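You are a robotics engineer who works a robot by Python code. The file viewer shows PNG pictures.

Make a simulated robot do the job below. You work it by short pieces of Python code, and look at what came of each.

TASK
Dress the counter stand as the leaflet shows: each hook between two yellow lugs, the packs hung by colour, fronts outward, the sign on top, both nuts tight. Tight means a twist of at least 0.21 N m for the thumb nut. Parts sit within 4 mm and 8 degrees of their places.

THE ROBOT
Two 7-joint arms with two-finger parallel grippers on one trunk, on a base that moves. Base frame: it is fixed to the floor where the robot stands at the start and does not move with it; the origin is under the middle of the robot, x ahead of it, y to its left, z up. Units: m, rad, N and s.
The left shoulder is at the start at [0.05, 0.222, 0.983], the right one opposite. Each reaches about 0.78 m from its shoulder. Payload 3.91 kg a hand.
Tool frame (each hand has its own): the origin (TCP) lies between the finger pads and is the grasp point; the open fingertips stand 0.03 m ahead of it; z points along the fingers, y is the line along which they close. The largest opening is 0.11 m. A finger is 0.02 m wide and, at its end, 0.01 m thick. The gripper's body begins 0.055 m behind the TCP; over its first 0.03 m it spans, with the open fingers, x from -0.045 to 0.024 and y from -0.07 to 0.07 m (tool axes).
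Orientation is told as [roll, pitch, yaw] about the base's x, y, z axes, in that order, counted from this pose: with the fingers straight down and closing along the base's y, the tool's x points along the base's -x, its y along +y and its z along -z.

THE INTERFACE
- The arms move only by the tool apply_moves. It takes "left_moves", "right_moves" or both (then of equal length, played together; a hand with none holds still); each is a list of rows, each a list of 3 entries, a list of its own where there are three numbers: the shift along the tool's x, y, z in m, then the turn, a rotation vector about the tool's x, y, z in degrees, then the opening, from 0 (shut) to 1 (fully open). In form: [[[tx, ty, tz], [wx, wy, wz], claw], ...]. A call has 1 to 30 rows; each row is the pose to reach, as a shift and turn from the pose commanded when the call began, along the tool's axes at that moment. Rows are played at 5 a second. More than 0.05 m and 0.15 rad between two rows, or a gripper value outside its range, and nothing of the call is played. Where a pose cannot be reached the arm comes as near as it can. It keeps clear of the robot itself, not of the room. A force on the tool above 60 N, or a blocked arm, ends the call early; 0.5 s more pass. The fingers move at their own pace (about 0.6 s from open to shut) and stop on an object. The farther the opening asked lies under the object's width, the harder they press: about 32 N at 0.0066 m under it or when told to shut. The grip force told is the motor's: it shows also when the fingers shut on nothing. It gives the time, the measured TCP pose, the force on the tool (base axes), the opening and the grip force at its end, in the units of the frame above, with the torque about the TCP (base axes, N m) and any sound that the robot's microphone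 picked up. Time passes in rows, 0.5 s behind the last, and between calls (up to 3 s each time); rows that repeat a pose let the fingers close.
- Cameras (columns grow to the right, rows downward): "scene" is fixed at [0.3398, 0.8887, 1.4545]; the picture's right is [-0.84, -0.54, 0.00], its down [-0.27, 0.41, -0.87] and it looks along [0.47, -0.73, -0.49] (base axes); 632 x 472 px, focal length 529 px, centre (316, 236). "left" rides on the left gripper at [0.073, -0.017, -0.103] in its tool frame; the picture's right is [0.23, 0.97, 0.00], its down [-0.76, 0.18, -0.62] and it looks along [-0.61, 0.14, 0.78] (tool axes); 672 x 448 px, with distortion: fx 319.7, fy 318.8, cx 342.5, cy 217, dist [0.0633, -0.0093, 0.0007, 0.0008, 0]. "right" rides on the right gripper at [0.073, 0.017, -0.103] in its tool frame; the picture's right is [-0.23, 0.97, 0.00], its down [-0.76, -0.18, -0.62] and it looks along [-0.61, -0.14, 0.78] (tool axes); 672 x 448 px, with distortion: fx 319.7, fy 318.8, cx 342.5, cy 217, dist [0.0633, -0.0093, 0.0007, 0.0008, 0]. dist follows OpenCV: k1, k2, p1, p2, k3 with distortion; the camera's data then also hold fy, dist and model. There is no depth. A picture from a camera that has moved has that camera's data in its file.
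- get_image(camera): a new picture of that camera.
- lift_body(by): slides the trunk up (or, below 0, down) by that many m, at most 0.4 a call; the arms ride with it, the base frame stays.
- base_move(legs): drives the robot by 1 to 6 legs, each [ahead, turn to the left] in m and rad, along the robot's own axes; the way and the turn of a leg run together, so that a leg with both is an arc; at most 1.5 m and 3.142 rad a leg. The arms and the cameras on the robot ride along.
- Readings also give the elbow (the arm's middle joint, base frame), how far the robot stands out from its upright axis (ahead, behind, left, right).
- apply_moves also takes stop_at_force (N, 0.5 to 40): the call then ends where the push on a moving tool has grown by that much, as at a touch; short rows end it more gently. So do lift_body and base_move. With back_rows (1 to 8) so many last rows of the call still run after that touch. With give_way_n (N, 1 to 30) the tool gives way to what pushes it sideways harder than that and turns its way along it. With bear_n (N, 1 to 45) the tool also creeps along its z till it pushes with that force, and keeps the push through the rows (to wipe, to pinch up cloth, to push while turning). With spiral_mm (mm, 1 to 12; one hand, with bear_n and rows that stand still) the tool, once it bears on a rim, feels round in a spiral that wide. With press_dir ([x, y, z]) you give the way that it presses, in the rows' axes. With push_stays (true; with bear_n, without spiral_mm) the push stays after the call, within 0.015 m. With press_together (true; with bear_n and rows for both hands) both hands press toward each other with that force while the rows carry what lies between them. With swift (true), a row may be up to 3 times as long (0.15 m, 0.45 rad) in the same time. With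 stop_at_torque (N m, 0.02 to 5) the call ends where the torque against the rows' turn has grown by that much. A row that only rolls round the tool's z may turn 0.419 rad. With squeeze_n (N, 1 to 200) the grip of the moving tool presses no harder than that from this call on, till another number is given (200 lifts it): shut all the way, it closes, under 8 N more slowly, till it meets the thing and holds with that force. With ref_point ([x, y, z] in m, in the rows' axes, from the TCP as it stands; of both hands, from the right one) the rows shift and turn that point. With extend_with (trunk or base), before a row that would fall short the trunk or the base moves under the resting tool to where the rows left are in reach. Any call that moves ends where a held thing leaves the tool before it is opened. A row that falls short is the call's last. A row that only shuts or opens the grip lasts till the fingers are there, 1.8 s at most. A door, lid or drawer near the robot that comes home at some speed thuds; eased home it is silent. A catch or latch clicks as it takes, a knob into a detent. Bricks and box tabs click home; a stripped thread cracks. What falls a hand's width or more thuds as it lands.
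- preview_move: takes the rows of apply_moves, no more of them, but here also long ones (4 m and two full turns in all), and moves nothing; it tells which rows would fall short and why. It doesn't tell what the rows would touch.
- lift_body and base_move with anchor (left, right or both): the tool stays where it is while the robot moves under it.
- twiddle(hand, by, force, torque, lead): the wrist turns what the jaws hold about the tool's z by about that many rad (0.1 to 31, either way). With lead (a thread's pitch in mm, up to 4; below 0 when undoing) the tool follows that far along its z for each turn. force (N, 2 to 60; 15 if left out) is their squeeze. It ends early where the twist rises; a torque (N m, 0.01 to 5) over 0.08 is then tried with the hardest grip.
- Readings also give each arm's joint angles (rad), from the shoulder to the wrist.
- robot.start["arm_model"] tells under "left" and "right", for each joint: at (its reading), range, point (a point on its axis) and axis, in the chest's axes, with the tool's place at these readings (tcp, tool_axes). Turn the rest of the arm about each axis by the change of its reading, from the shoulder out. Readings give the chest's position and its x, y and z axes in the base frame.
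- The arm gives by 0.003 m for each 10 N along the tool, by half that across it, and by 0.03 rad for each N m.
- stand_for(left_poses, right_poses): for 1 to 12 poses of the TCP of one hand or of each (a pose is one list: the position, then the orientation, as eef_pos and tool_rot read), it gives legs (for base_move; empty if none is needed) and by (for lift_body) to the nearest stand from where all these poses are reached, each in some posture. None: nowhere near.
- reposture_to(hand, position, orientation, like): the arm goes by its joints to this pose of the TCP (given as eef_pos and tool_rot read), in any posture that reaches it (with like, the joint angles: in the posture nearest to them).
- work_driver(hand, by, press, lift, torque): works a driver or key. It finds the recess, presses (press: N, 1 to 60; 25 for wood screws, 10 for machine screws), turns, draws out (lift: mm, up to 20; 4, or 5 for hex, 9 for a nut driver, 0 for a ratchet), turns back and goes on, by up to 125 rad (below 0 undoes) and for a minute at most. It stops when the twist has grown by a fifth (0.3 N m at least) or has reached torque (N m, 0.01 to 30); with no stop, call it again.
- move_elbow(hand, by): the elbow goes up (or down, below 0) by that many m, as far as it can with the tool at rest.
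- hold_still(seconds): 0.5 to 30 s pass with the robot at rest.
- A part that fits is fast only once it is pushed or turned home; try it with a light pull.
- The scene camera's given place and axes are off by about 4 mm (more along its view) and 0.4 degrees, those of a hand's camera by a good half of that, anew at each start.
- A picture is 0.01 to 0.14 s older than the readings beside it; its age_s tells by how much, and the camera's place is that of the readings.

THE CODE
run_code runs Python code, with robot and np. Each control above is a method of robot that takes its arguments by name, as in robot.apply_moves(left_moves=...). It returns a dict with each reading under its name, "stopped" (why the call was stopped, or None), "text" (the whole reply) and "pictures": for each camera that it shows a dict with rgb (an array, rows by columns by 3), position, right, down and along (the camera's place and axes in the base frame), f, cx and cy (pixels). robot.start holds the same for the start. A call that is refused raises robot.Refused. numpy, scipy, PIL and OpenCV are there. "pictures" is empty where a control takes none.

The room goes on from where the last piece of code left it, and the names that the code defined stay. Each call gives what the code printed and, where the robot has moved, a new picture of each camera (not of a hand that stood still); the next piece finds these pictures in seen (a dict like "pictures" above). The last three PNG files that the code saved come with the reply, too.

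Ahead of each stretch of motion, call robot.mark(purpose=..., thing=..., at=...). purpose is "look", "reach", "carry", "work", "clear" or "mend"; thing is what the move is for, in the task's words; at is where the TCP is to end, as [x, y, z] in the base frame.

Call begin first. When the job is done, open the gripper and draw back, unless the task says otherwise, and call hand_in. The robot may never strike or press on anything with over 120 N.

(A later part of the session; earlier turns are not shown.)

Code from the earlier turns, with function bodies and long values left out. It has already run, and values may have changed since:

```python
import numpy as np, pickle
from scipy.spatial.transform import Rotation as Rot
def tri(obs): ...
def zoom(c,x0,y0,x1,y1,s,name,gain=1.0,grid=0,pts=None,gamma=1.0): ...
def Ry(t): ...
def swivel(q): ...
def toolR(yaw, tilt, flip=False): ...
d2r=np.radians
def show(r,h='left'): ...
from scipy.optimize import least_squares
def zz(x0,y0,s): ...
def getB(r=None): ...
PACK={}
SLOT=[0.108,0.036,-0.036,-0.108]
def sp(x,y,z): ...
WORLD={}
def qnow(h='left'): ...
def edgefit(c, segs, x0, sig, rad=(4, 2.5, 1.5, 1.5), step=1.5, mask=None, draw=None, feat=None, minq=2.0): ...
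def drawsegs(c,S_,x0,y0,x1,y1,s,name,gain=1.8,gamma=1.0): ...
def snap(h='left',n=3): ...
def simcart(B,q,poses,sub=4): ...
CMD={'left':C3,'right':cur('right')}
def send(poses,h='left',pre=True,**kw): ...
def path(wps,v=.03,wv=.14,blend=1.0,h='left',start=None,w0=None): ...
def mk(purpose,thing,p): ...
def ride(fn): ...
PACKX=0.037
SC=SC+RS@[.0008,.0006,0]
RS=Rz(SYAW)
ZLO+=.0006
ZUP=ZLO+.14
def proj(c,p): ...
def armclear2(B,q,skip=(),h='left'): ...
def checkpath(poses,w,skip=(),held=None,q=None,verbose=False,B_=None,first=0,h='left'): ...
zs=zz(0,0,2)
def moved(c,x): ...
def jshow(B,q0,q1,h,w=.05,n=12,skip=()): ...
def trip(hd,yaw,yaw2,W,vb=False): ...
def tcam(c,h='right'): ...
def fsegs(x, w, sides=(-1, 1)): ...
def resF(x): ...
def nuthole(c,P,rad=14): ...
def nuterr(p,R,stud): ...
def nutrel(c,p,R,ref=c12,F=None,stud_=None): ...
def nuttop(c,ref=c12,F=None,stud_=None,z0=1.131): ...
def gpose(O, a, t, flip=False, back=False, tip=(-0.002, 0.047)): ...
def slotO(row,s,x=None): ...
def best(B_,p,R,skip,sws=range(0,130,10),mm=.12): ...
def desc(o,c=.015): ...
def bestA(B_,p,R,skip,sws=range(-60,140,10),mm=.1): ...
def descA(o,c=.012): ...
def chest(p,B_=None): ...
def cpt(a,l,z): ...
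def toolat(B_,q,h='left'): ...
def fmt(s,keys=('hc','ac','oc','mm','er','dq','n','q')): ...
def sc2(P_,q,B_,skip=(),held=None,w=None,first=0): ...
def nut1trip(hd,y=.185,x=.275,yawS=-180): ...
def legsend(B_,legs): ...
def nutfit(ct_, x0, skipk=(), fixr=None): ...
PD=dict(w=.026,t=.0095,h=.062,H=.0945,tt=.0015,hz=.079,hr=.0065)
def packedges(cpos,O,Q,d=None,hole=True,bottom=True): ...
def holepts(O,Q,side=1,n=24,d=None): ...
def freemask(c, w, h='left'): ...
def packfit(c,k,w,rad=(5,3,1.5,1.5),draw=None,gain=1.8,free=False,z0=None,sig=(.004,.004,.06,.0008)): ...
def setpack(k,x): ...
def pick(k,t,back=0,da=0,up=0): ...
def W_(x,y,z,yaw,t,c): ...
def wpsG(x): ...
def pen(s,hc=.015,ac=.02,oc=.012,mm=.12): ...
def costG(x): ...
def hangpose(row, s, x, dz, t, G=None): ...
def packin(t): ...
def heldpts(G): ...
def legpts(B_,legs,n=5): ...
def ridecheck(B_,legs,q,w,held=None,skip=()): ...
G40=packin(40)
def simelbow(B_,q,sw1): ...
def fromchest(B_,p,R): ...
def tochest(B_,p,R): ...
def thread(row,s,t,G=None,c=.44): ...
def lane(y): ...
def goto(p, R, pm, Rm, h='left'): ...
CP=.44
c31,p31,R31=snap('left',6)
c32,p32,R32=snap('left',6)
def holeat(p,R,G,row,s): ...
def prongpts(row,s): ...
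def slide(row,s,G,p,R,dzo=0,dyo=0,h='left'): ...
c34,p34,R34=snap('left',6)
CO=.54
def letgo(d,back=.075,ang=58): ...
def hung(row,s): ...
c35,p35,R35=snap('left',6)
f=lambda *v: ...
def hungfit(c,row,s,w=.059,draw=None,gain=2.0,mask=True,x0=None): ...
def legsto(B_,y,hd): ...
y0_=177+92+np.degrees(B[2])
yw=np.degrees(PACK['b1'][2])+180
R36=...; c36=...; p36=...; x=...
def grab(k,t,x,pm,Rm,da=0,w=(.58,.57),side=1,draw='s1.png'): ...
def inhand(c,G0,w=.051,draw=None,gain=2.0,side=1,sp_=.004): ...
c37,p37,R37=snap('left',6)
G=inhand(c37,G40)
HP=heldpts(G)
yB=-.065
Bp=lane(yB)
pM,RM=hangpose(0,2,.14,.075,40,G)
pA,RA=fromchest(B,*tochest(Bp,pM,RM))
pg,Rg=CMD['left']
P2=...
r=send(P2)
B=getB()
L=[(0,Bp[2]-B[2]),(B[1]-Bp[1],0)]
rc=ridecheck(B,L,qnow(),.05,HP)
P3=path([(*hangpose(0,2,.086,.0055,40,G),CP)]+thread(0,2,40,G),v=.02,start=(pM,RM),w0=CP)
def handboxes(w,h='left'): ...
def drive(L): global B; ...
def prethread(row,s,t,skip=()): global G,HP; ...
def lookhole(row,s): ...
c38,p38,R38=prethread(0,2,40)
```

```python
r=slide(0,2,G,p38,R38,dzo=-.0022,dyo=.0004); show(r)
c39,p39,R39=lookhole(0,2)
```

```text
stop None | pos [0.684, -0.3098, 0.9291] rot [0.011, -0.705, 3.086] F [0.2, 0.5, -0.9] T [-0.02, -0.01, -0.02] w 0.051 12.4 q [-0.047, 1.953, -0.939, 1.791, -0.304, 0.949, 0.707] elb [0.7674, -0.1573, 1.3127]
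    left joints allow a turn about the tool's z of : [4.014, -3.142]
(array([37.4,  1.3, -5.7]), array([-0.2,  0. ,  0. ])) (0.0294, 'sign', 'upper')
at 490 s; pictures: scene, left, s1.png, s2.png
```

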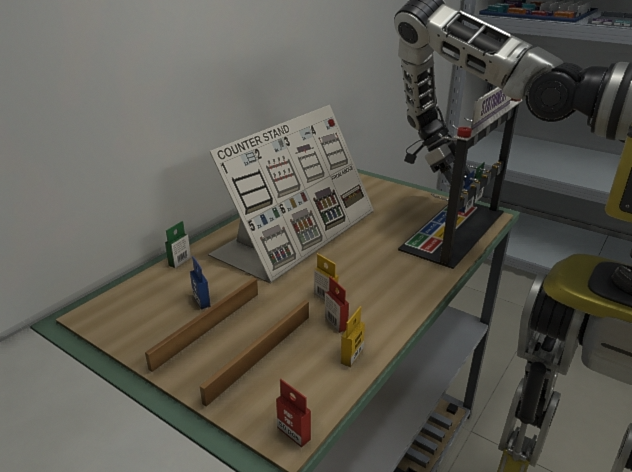

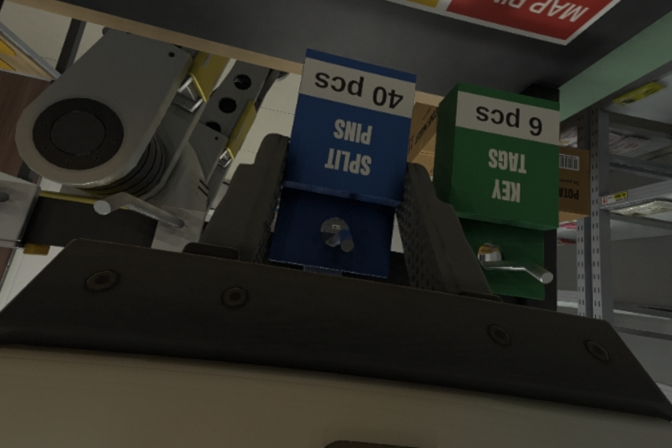

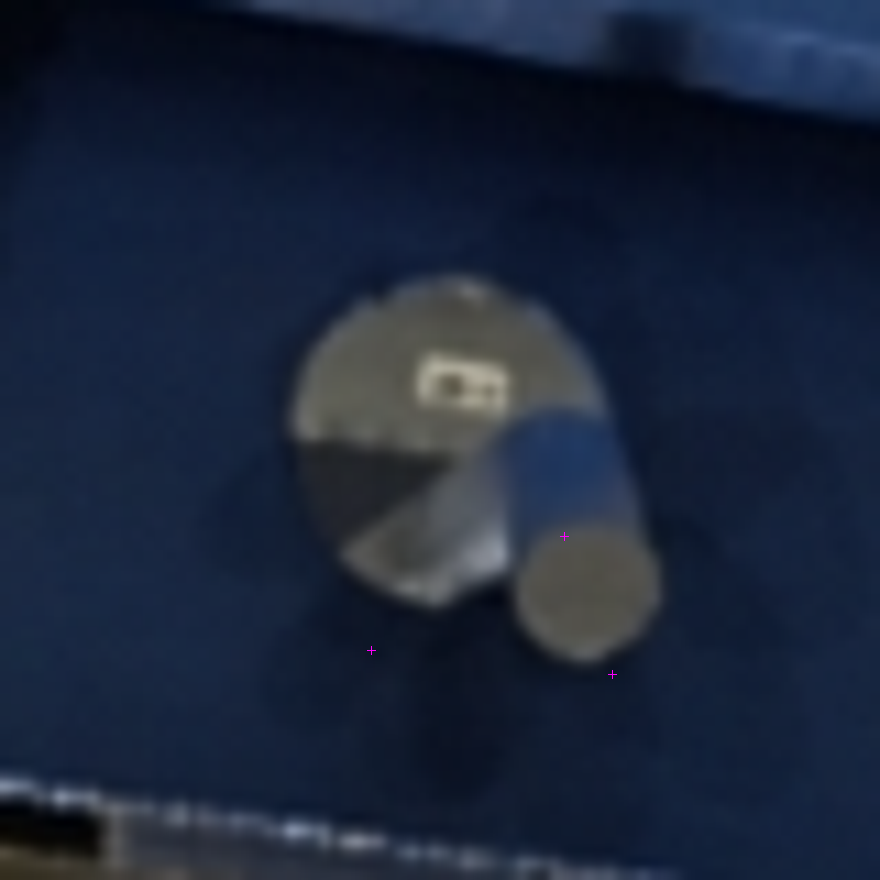

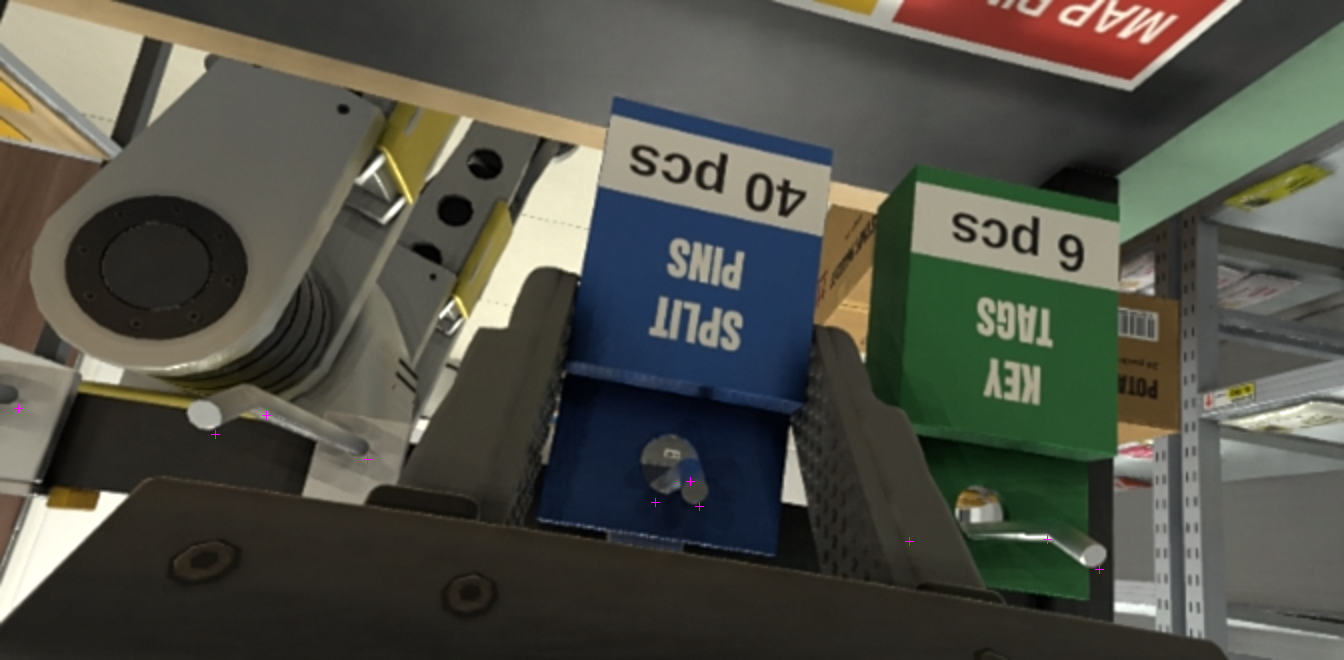

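```python
P_=letgo(RS@[-.0003,-.0003,-.001],back=.1); checkpath(P_,None,first=1,skip=('Hb3',))
mk('clear','blue pack',P_[-1][0])
r=send(P_); show(r); WORLD['Pb1']=hung(0,2)
c40,p40,R40=snap('left',6); hungfit(c40,0,2,draw='s1.png'); hungfit(c40,0,3)
xx,info=packfit(c36,'b2',.066,rad=(3,2,1.5,1.5)); print(np.round(xx[:4]*1000,1),info['rms'],info['n'],PACK['b2'])
B=getB(); qM=qnow()
for hd in(-72,-62):
  for t in(20,25):
    Bt,hc,ac,_=ridecheck(B,legsto(B,.215,hd),qM,.059); s0=toolat(Bt,qM)
    p,R=pick('b2',t,.06); y0_=177+92+hd; yw=np.degrees(PACK['b2'][2])+180
    P_=path([W_(s0[0][0]*.4+p[0]*.6,s0[0][1]*.3+p[1]*.7,1.0,y0_+(yw-y0_)*.7,t,.58),(p,R,.6),(*pick('b2',t),.57)],v=.03,wv=.148,start=s0,w0=CO)
    s=sc2(P_,qM,Bt,('Pb2',)); print(hd,t,np.round(Bt,3),hc,ac,np.round(s0[0],2),'\n   ',fmt(s),'sw %.0f'%np.degrees(swivel(s['q'])),'minq4 %.2f'%min(q[3] for q in simcart(Bt,qM,P_)))
```

```text
rows 7 hand (0.0034, 'Pg1', 'tip+', 1) arm (0.0286, 'sign', 'upper', 1) held (9,) margin 0.53 short 0.000 end sw 32 [ 0.01  2.04 -0.96  1.51 -0.24  1.32  0.64]
stop None | pos [0.7677, -0.3182, 1.0019] rot [0.014, -0.705, 3.088] F [-0.1, -0.2, -0.3] T [-0.01, 0.0, -0.01] w 0.0591 0.0 q [0.014, 2.044, -0.963, 1.513, -0.232, 1.309, 0.632] elb [0.7561, -0.1491, 1.3384]
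    left joints allow a turn about the tool's z of : [4.014, -3.142]
hung 0 2 mm [-1.  -0.1 -0.5] deg [-0.2 -0.8  0.1] 0.3 273
hung 0 3 mm [ 2.2 -0.3  0.2] deg [ 0.5 -0.1 -0.1] 0.38 218
[ 6.  -8.1 15.1 -3.6] 0.41 78 (np.float64(0.9980581204749204), np.float64(0.28888874189274605), np.float64(1.0762451572227538))
-72 20 [ 0.279  0.215 -1.257  1.217] (0.0551, 'leaf', 'cam') (0.0581, 'sign', 'upper') [0.84 0.16 1.  ] 
    {'hc': 0.026, 'ac': 0.102, 'oc': 9, 'mm': 0.448, 'er': 0.0, 'dq': 0.168, 'n': 11, 'q': [0.059, 1.634, -1.353, 0.724, -0.028, 1.159, 0.825]} sw 16 minq4 0.72
-72 25 [ 0.279  0.215 -1.257  1.217] (0.0551, 'leaf', 'cam') (0.0581, 'sign', 'upper') [0.84 0.16 1.  ] 
    {'hc': 0.027, 'ac': 0.101, 'oc': 9, 'mm': 0.481, 'er': 0.0, 'dq': 0.202, 'n': 11, 'q': [0.122, 1.542, -1.443, 0.539, 0.059, 1.314, 0.774]} sw 15 minq4 0.52
-62 20 [ 0.279  0.215 -1.082  1.217] (0.0555, 'Hb2', 'tip-') (0.0581, 'sign', 'upper') [0.84 0.25 1.  ] 
    {'hc': 0.026, 'ac': 0.162, 'oc': 9, 'mm': 0.038, 'er': 0.064, 'dq': 0.676, 'n': 9, 'q': [-1.114, 1.532, 0.591, 0.766, -0.917, 1.152, 1.222]} sw 62 minq4 0.74
-62 25 [ 0.279  0.215 -1.082  1.217] (0.0555, 'Hb2', 'tip-') (0.0581, 'sign', 'upper') [0.84 0.25 1.  ] 
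    {'hc': 0.027, 'ac': 0.165, 'oc': 9, 'mm': 0.496, 'er': 0.0, 'dq': 0.602, 'n': 10, 'q': [0.129, 1.306, -0.257, 0.556, -1.201, 1.461, 1.118]} sw 87 minq4 0.55
at 492 s; pictures: scene, left, s1.png
```

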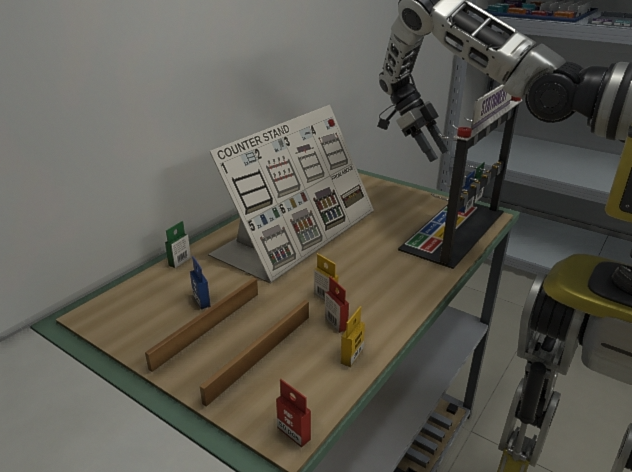

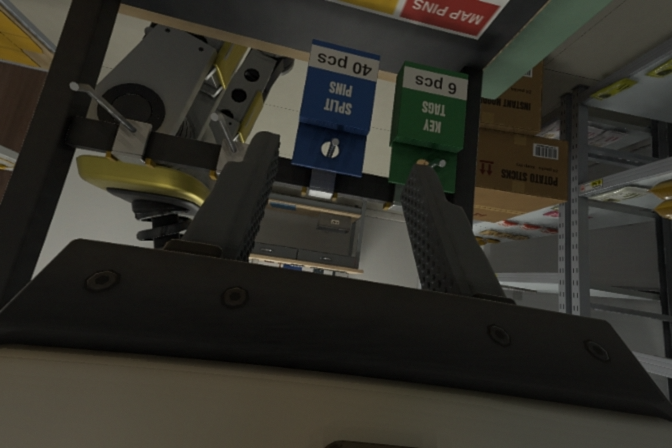

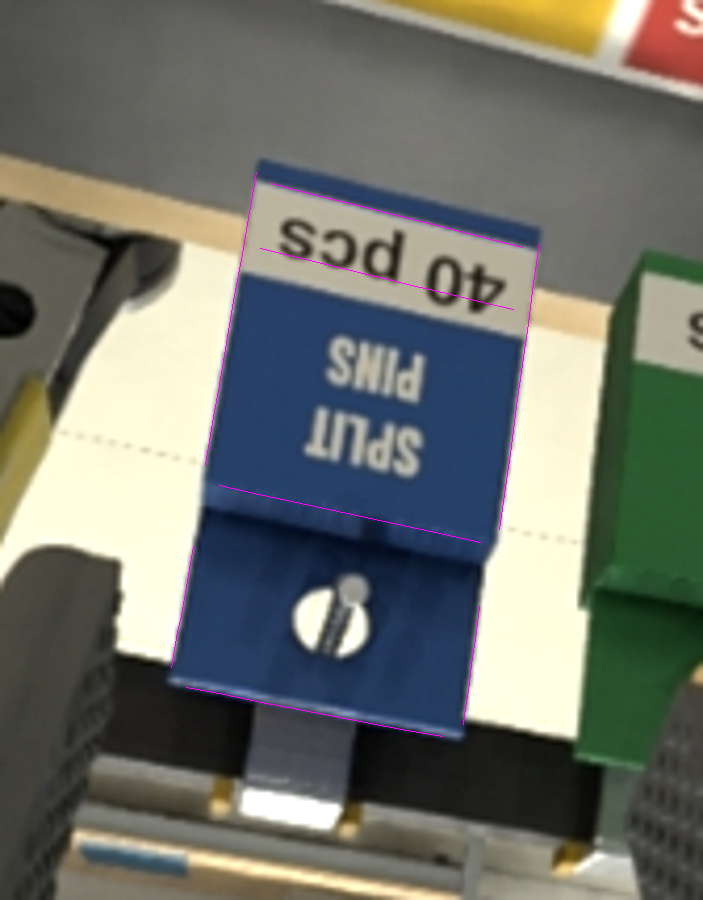

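```python
ct_=tcam(c37,'left'); f=lambda *v:G[0]+G[1]@np.array(v)
xb,info=edgefit(ct_,lambda x:[(f(.01,-.022,x[0]),f(.01,.022,x[0]),0),(f(.01,-.022,x[1]),f(.01,.022,x[1]),0)],[.0045,.0215],[.003,.003],rad=(2,1.5)); print(xb); PD['b0'],PD['b1']=xb
def barsegs(x,z=ZLO,gaps=(0,1)):
    O=SC+RS@[x[0],x[1],0]+[0,0,x[2]]; f=lambda a,b,c:O+RS@[a,b,0]+[0,0,c]; S_=[]
    for i in gaps:
        a,b=SLOT[i+1]+.018,SLOT[i]-.018
        S_+=[(f(.005,a,z-.02),f(.005,b,z-.02),0),(f(-.005,a,z),f(-.005,b,z),0)]
    return S_
for c_,g_ in((c32,(0,1)),(c35,(0,1)),(c40,(0,)),(c38,(0,))):
    x,info=edgefit(c_,lambda x:barsegs(x,gaps=g_),[0,0,0],[.0003,.0001,.004],rad=(4,2,1.5),mask=freemask(c_,.055)); print(np.round(x*1000,1),info['rms'],info['per'])
print(tri([(c32,*zs(217,184)),(c35,76,82),(c40,215,117)]),prongpts(0,1)[2])
drawsegs(c40,barsegs([0,0,0],gaps=(0,1))+[(prongpts(0,s)[0],prongpts(0,s)[1],0) for s in(0,1,2)]+[(prongpts(0,s)[1],prongpts(0,s)[2],0) for s in(0,1,2)],60,70,360,210,4.2,'s1.png',gain=2.2)
drawsegs(c39,barsegs([0,0,0],gaps=(0,1))+[(prongpts(0,s)[0],prongpts(0,s)[1],0) for s in(0,1,2)]+[(prongpts(0,s)[1],prongpts(0,s)[2],0) for s in(0,1,2)],0,170,240,270,5,'s2.png',gain=2.2)
```

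```text
[0.0044 0.0221]
[-3.5  0.  -3.7] 0.62 [(0, 34, 0.02), (1, 22, 0.27), (2, 30, -0.91), (3, 25, 0.37)]
[-5.3  0.  -3.7] 0.59 [(0, 35, -0.4), (1, 14, 0.38), (2, 32, -0.39), (3, 23, 0.55)]
[-0.1  0.  -1.9] 0.77 [(0, 32, -0.18), (1, 13, 1.29)]
[ 0.3 -0.  -1.6] 0.8 [(0, 35, 0.28), (1, 17, -0.98)]
(array([ 0.7056, -0.241 ,  0.9476]), [array([-1.2,  0.4]), array([ 1.1, -0.3]), array([ 0.2, -0.1])]) [ 0.704  -0.2403  0.9487]
at 492 s; pictures: s1.png, s2.png
```

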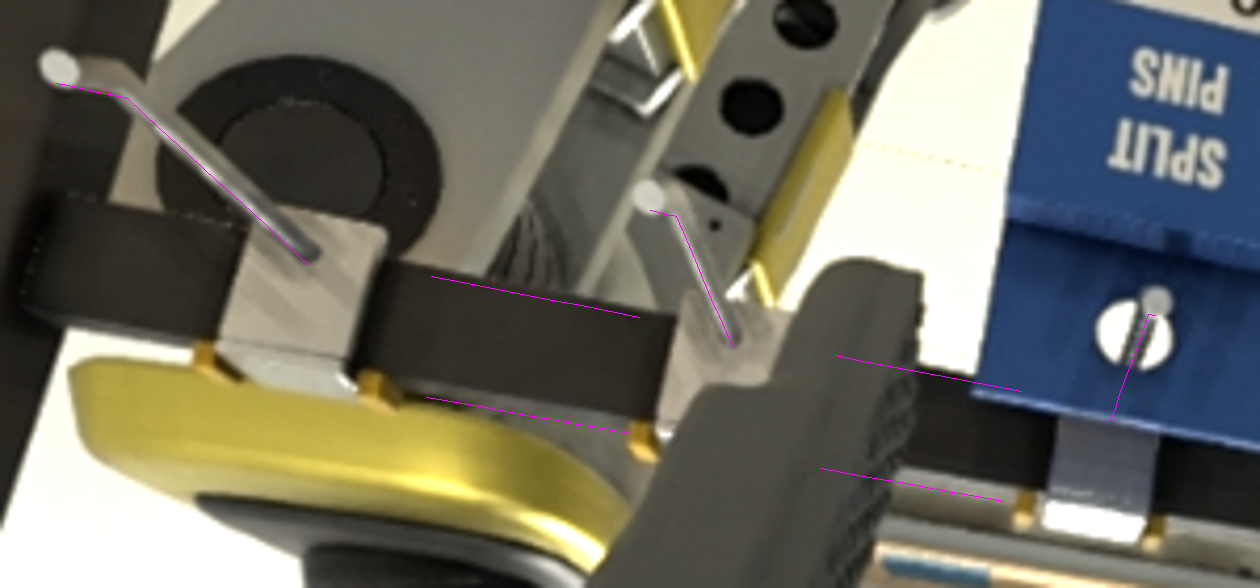

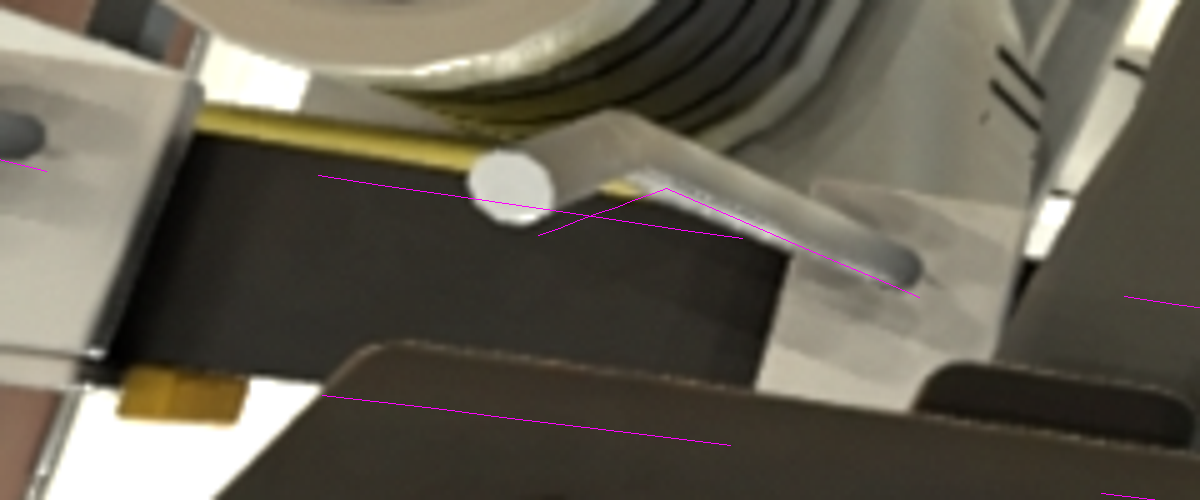

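```python
def locst(c,row,obs):
    # obs: (slot, point index 0 root / 2 tip, pixel); returns the stand's shift as seen in this picture
    def res(x): return np.concatenate([(proj(c,prongpts(row,s)[i]+RS@x[:3]+RS@[0,x[3+s],0])-u)/.5 for s,i,u in obs]+[x[:3]/.005,x[3:]/.0006])
    s=least_squares(res,np.zeros(7),x_scale=.001); print('stand shift',np.round(s.x*1000,1),'sd',np.round(np.sqrt(np.diag(np.linalg.inv(s.jac.T@s.jac)))[:3]*1000,1),np.round(s.fun[:2*len(obs)]*.5,1)); return s.x[:3]
z11=zz(0,170,5); z12=zz(60,70,4.2)
locst(c39,0,[(1,2,z11(510,188)),(1,0,z11(900,268)),(0,0,z11(20,135)),(2,2,zs(694,490)),(3,2,zs(1095,555))])
locst(c40,0,[(0,2,z12(60,68)),(0,0,z12(308,252)),(1,2,z12(649,197)),(2,2,z12(1157,302)),(3,2,np.array([442,163.5]))])
locst(c34,0,[(2,2,zs(204,403)),(2,0,zs(360,437)),(3,2,zs(692,483)),(1,0,zs(0,380))])
hungfit(c40,0,2); hungfit(c40,0,3); hungfit(c35,0,3)
```

```text
stand shift [ 0.8  1.7 -2.5  0.4  0.1 -0.3 -0.2] sd [0.5 0.3 0.1] [-0.4 -0.3  0.8  0.3 -0.   0.7 -0.1 -0.1 -0.  -0.3]
stand shift [-0.5  0.4 -2.2  0.2  0.2 -0.3 -0.1] sd [0.7 0.3 0.4] [-0.4  0.1  0.5  0.5  0.1 -0.1 -0.1  0.1  0.1 -0.6]
stand shift [ 0.8  1.1 -1.8 -0.   0.4 -0.3 -0.1] sd [0.7 0.4 0.1] [-0.2  0.4  0.3 -0.3  0.1 -0.5  0.1  0.3]
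hung 0 2 mm [-0.9 -0.1 -0.5] deg [-0.2 -0.7  0.3] 0.24 289
hung 0 3 mm [ 1.8 -0.5 -0. ] deg [ 0.5 -0.2  0.1] 0.34 238
hung 0 3 mm [ 1.2  0.6 -0. ] deg [ 1.  -0.5 -0.1] 0.26 297
at 492 s; pictures: none, as the robot has not moved
```

```python
T2=24; mk('reach','blue pack',pick('b2',T2)[0])
L=legsto(B,.219,-72); print(ridecheck(B,L,qnow(),.059)[1:]); drive(L)
s0=CMD['left']; p,R=pick('b2',T2,.06); y0_=177+92+np.degrees(B[2]); yw=np.degrees(PACK['b2'][2])+180
P_=path([W_(s0[0][0]*.45+p[0]*.55,s0[0][1]*.25+p[1]*.75,1.0,y0_+(yw-y0_)*.7,T2,.58),(p,R,.6)],v=.028,wv=.148)
s=sc2(P_+path([(*pick('b2',T2),.57)],v=.02,start=(p,R),w0=.6),qnow(),B,('Pb2',)); print(fmt(s)); checkpath(P_,None)
if s['hc']>.02 and s['ac']>.03 and s['er']<.002 and s['dq']<.3:
    r=send(P_); show(r)
    c41,p41,R41=snap('left',6); print(p41,CMD['left'][0])
    x,info=packfit(c41,'b2',.066,rad=(3,2,1.5,1.5),draw='s1.png'); print(np.round(x[:4]*1000,1),info)
```

```text
((0.055, 'leaf', 'cam'), (0.0585, 'sign', 'upper'), (9,))
left cmd vs read (array([-1.7,  0.4, -0.1]), array([-1.6, -0.7, -0. ]))
right cmd vs read (array([-1.1,  0.1, -0.8]), array([-0.3,  0.4,  0.6]))
None [ 0.277  0.224 -1.254  1.217] -71.8 495.7
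{'hc': 0.027, 'ac': 0.107, 'oc': 9, 'mm': 0.465, 'er': 0.0, 'dq': 0.264, 'n': 13, 'q': [0.107, 1.559, -1.352, 0.584, -0.029, 1.274, 0.819]}
rows 10 hand (0.0165, 'Pb2', 'tip+', 9) arm (0.1068, 'leaf', 'fore', 0) held (9,) margin 0.46 short 0.000 end sw 15 [ 0.08  1.64 -1.39  0.53  0.04  1.4   0.8 ]
stop None | pos [1.0135, 0.3192, 0.934] rot [0.002, -0.417, -2.063] F [0.0, 0.4, 1.1] T [0.03, 0.01, -0.05] w 0.0662 0.1 q [0.089, 1.658, -1.414, 0.581, 0.058, 1.372, 0.792] elb [0.7876, 0.3393, 1.2246]
    left joints allow a turn about the tool's z of : [3.84, -2.269]
[1.0124 0.3196 0.934 ] [1.0143 0.319  0.9375]
[-0.7  1.3  6.3  2.2] {'n': 197, 'rms': 0.33, 'per': [(0, 46, -0.16), (1, 22, 0.14), (2, 45, 0.04), (3, 22, -0.12), (5, 55, 0.01), (6, 7, 0.21)]}
at 498 s; pictures: scene, right, left, s1.png
```

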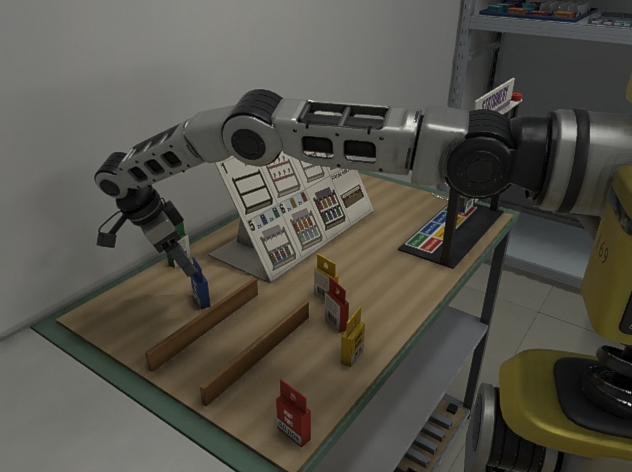

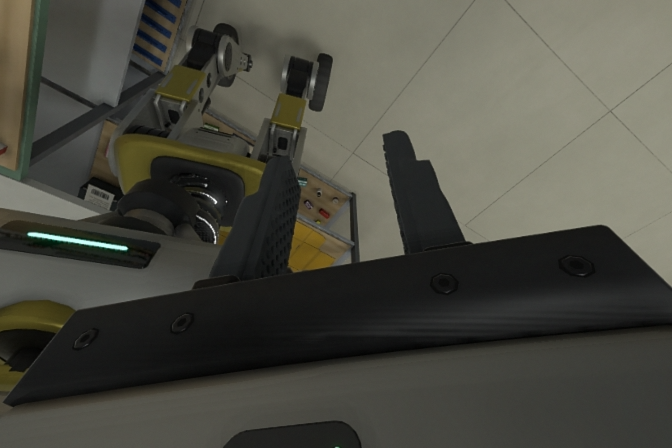

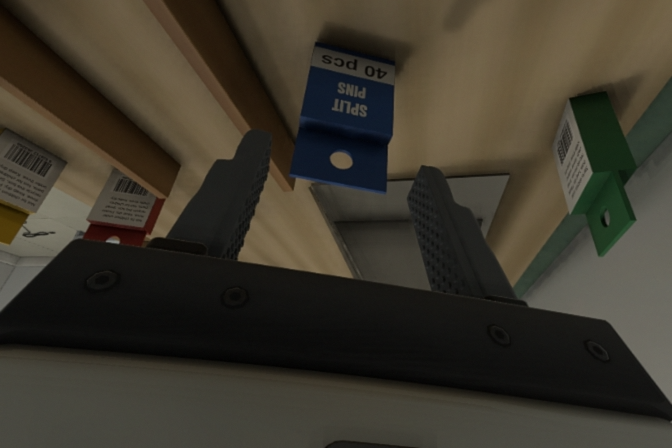

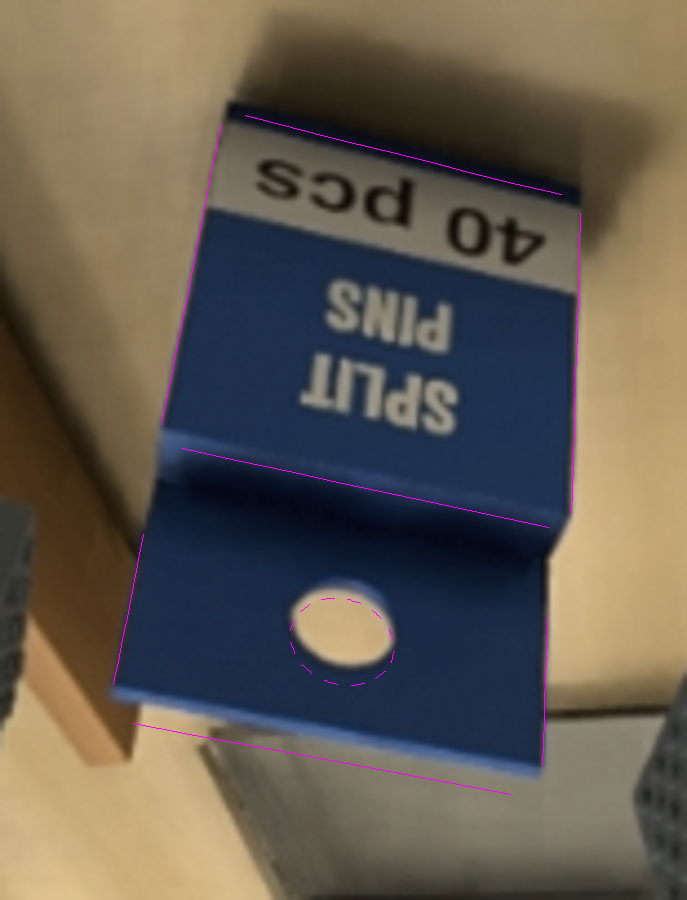

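```python
def packfit2(c,k,w,draw='s1.png',side=1,gain=1.8):
    keep=PACK[k]; res=[]
    for d in(-.004,-.002,0,.002,.004):
        PACK[k]=(keep[0]+d*np.cos(keep[2]),keep[1]+d*np.sin(keep[2]),keep[2])
        try:
            x,info=packfit(c,k,w,rad=(2.5,1.5,1.2)); good=sum(n for j,n,m in info['per'] if abs(m)<.7); res.append((good-100*info['rms'],d,x,info))
        except Exception as e: pass
    _,d,x,info=max(res,key=lambda a:a[0]); PACK[k]=(keep[0]+d*np.cos(keep[2])+x[0],keep[1]+d*np.sin(keep[2])+x[1],keep[2]+x[2])
    x,info=packfit(c,k,w,rad=(1.5,1.2),draw=draw,gain=gain); x[:3]+=np.array(PACK[k])-keep; PACK[k]=keep
    print(k,np.round(x[:4]*1000,1),info); return x
x=packfit2(c41,'b2',.066)
xg2=packfit2(c41,'g2',.066,draw='s2.png')
```

```text
b2 [-0.7  1.2 13.8 -0.8] {'n': 277, 'rms': 0.25, 'per': [(0, 45, -0.19), (1, 21, 0.23), (2, 44, -0.03), (3, 21, -0.01), (4, 48, 0.11), (5, 55, -0.17), (6, 43, 0.16)]}
g2 [ 0.7 -0.3  0.4 -1.3] {'n': 282, 'rms': 0.22, 'per': [(0, 47, -0.17), (1, 28, 0.39), (2, 41, 0.2), (3, 20, -0.23), (4, 30, -0.02), (5, 27, 0.22), (6, 28, -0.06), (7, 49, -0.0), (8, 12, -0.29)]}
at 498 s; pictures: s1.png, s2.png
```

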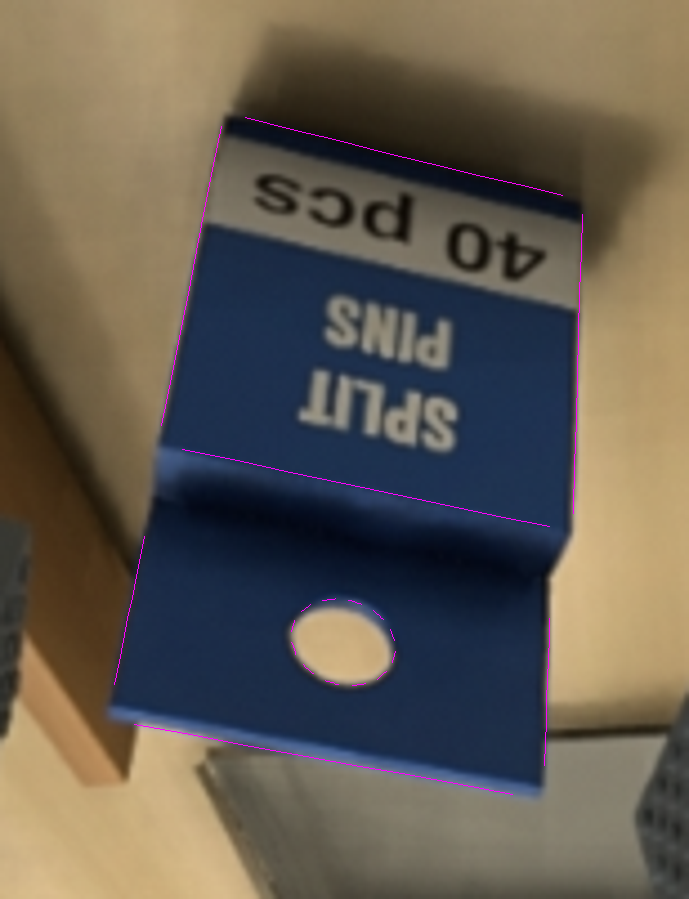

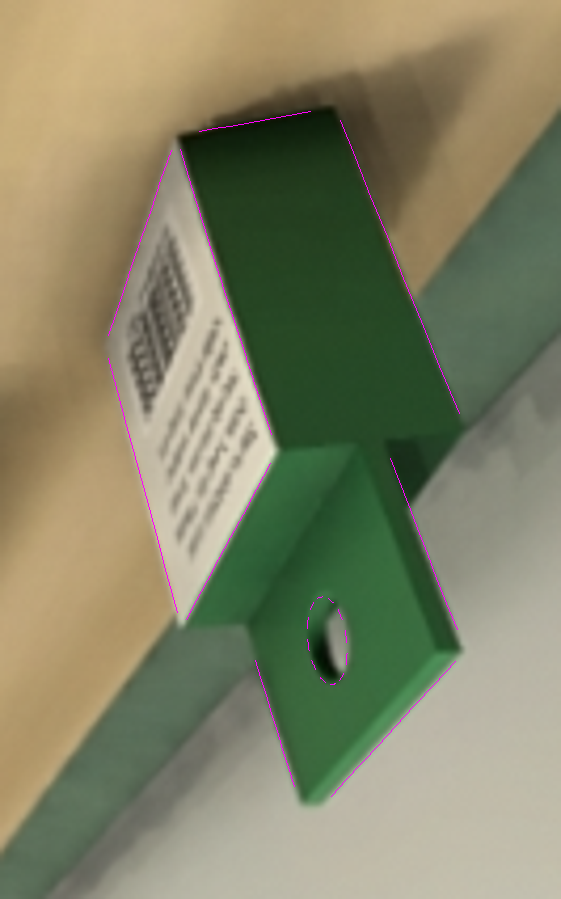

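```python
setpack('g2',xg2*.5)
G=grab('b2',T2,x,p41,R41); HP=heldpts(G); B=getB()
def hangpose(row,s,x,dz,t,G=None,lean=0):
    G=G or packin(t); h=sp(x,SLOT[s],(ZLO,ZUP)[row]-.0165+dz); Q=RS@Ry(d2r(lean)); O=h-Q@[0,0,PD['hz']]; R=Q@G[1].T
    return O-R@G[0],R
for lean in(0,6,10,14):
  for yB in(.0,-.04):
    Bp=lane(yB); pM,RM=hangpose(0,1,.14,.07,T2,G,lean); pA,RA=fromchest(B,*tochest(Bp,pM,RM)); pg,Rg=CMD['left']
    P2=path([(pg+[-.008,0,.06],Rg,CP),(np.array([.92,.26,1.0]),toolR(d2r(222),d2r(28)),CP),(pA,RA,CP)],v=[.025,.035,.035],wv=.148); s2=sc2(P2,qnow(),B,(),held=HP,first=1)
    rc=ridecheck(B,[(0,Bp[2]-B[2]),(B[1]-Bp[1],0)],s2['q'],.05,HP)
    P3=path([(*hangpose(0,1,.086,.005,T2,G,lean*.5),CP),(*hangpose(0,1,.061,0,T2,G,lean*.7),CP),(*hangpose(0,1,PACKX,-.005,T2,G,lean),CP)],v=.02,start=(pM,RM),w0=CP)
    print(lean,yB,fmt(s2,('hc','ac','oc','mm','dq')),'sw %.0f'%np.degrees(swivel(s2['q'])),rc[1:]); qs=checkpath(P3,.051,q=s2['q'],B_=Bp,skip=('Hb2','Pb1'))
```

```text
rows 4 hand (0.0287, 'railb', 'tip-', 3) arm (0.1323, 'wall', 'fore', 0) held (9,) margin 0.52 short 0.000 end sw 19 [ 0.12  1.56 -1.36  0.58 -0.03  1.28  0.83]
stop None | pos [1.0028, 0.298, 0.8819] rot [0.0, -0.421, -2.054] F [0.5, -0.7, -0.2] T [0.0, -0.05, -0.01] w 0.0509 12.1 q [0.106, 1.566, -1.363, 0.599, -0.01, 1.264, 0.822] elb [0.7884, 0.3298, 1.1978]
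    left joints allow a turn about the tool's z of : [3.84, -2.094]
in hand [-1.1  0.4 -0.5  4.1 -4.6 -3.5  0.1 -0.7 -0.4] 0.34 295
0 0.0 {'hc': 0.046, 'ac': 0.134, 'oc': 0.032, 'mm': 0.352, 'dq': 0.15} sw 27 ((0.0572, 'Ha0', 'box'), (0.0871, 'sign', 'upper'), (0.0302, 'Py1'))
rows 7 hand (0.0026, 'Ha1', 'wrist', 6) arm (0.0071, 'Ha1', 'fore', 6) held (9,) margin 0.36 short 0.000 end sw 26 [-0.17  2.15 -0.84  2.04 -0.41  0.61  0.88]
0 -0.04 {'hc': 0.046, 'ac': 0.15, 'oc': 0.034, 'mm': 0.297, 'dq': 0.148} sw 23 ((0.0572, 'Ha0', 'box'), (0.0738, 'sign', 'upper'), (0.03, 'Py1'))
rows 7 hand (0.0026, 'Ha1', 'wrist', 6) arm (0.0071, 'Ha1', 'fore', 6) held (9,) margin 0.31 short 0.000 end sw 22 [-0.08  2.19 -1.03  2.11 -0.38  0.57  0.75]
6 0.0 {'hc': 0.046, 'ac': 0.124, 'oc': 0.032, 'mm': 0.422, 'dq': 0.15} sw 30 ((0.0637, 'Ha0', 'box'), (0.0821, 'sign', 'upper'), (0.0298, 'Py1'))
rows 7 hand (0.0185, 'Ha1', 'wrist', 6) arm (0.0218, 'Ha1', 'fore', 6) held (9,) margin 0.42 short 0.000 end sw 30 [-0.1   2.07 -0.89  1.96 -0.39  0.73  0.84]
6 -0.04 {'hc': 0.046, 'ac': 0.144, 'oc': 0.034, 'mm': 0.363, 'dq': 0.143} sw 25 ((0.0637, 'Ha0', 'box'), (0.0684, 'sign', 'upper'), (0.0295, 'Py1'))
rows 7 hand (0.0185, 'Ha1', 'wrist', 6) arm (0.0218, 'Ha1', 'fore', 6) held (9,) margin 0.37 short 0.000 end sw 25 [-0.01  2.12 -1.08  2.04 -0.35  0.69  0.7 ]
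10 0.0 {'hc': 0.046, 'ac': 0.113, 'oc': 0.032, 'mm': 0.464, 'dq': 0.151} sw 31 ((0.0632, 'Hb1', 'tip-'), (0.0785, 'sign', 'upper'), (0.0304, 'Py1'))
rows 7 hand (0.0278, 'frame', 'tip-', 6) arm (0.0318, 'Ha1', 'fore', 6) held (9,) margin 0.47 short 0.000 end sw 32 [-0.06  2.03 -0.91  1.91 -0.37  0.81  0.8 ]
10 -0.04 {'hc': 0.046, 'ac': 0.138, 'oc': 0.034, 'mm': 0.406, 'dq': 0.143} sw 26 ((0.0632, 'Hb1', 'tip-'), (0.0644, 'sign', 'upper'), (0.0297, 'Py1'))
rows 7 hand (0.0278, 'frame', 'tip-', 6) arm (0.0316, 'Ha1', 'fore', 6) held (9,) margin 0.40 short 0.000 end sw 27 [ 0.03  2.08 -1.1   1.99 -0.32  0.77  0.67]
14 0.0 {'hc': 0.046, 'ac': 0.102, 'oc': 0.031, 'mm': 0.488, 'dq': 0.151} sw 33 ((0.0564, 'leaf', 'cam'), (0.0746, 'sign', 'upper'), (0.0314, 'Py1'))
rows 7 hand (0.0263, 'frame', 'tip-', 6) arm (0.0411, 'Ha1', 'fore', 6) held (9,) margin 0.51 short 0.000 end sw 34 [-0.02  1.98 -0.94  1.86 -0.35  0.89  0.77]
14 -0.04 {'hc': 0.046, 'ac': 0.128, 'oc': 0.035, 'mm': 0.451, 'dq': 0.144} sw 27 ((0.0625, 'Hb1', 'tip-'), (0.0602, 'sign', 'upper'), (0.0302, 'Py1'))
rows 7 hand (0.0263, 'frame', 'tip-', 6) arm (0.0406, 'Ha1', 'fore', 6) held (9,) margin 0.44 short 0.000 end sw 28 [ 0.06  2.04 -1.13  1.94 -0.3   0.85  0.64]
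at 500 s; pictures: scene, left, s1.png
```

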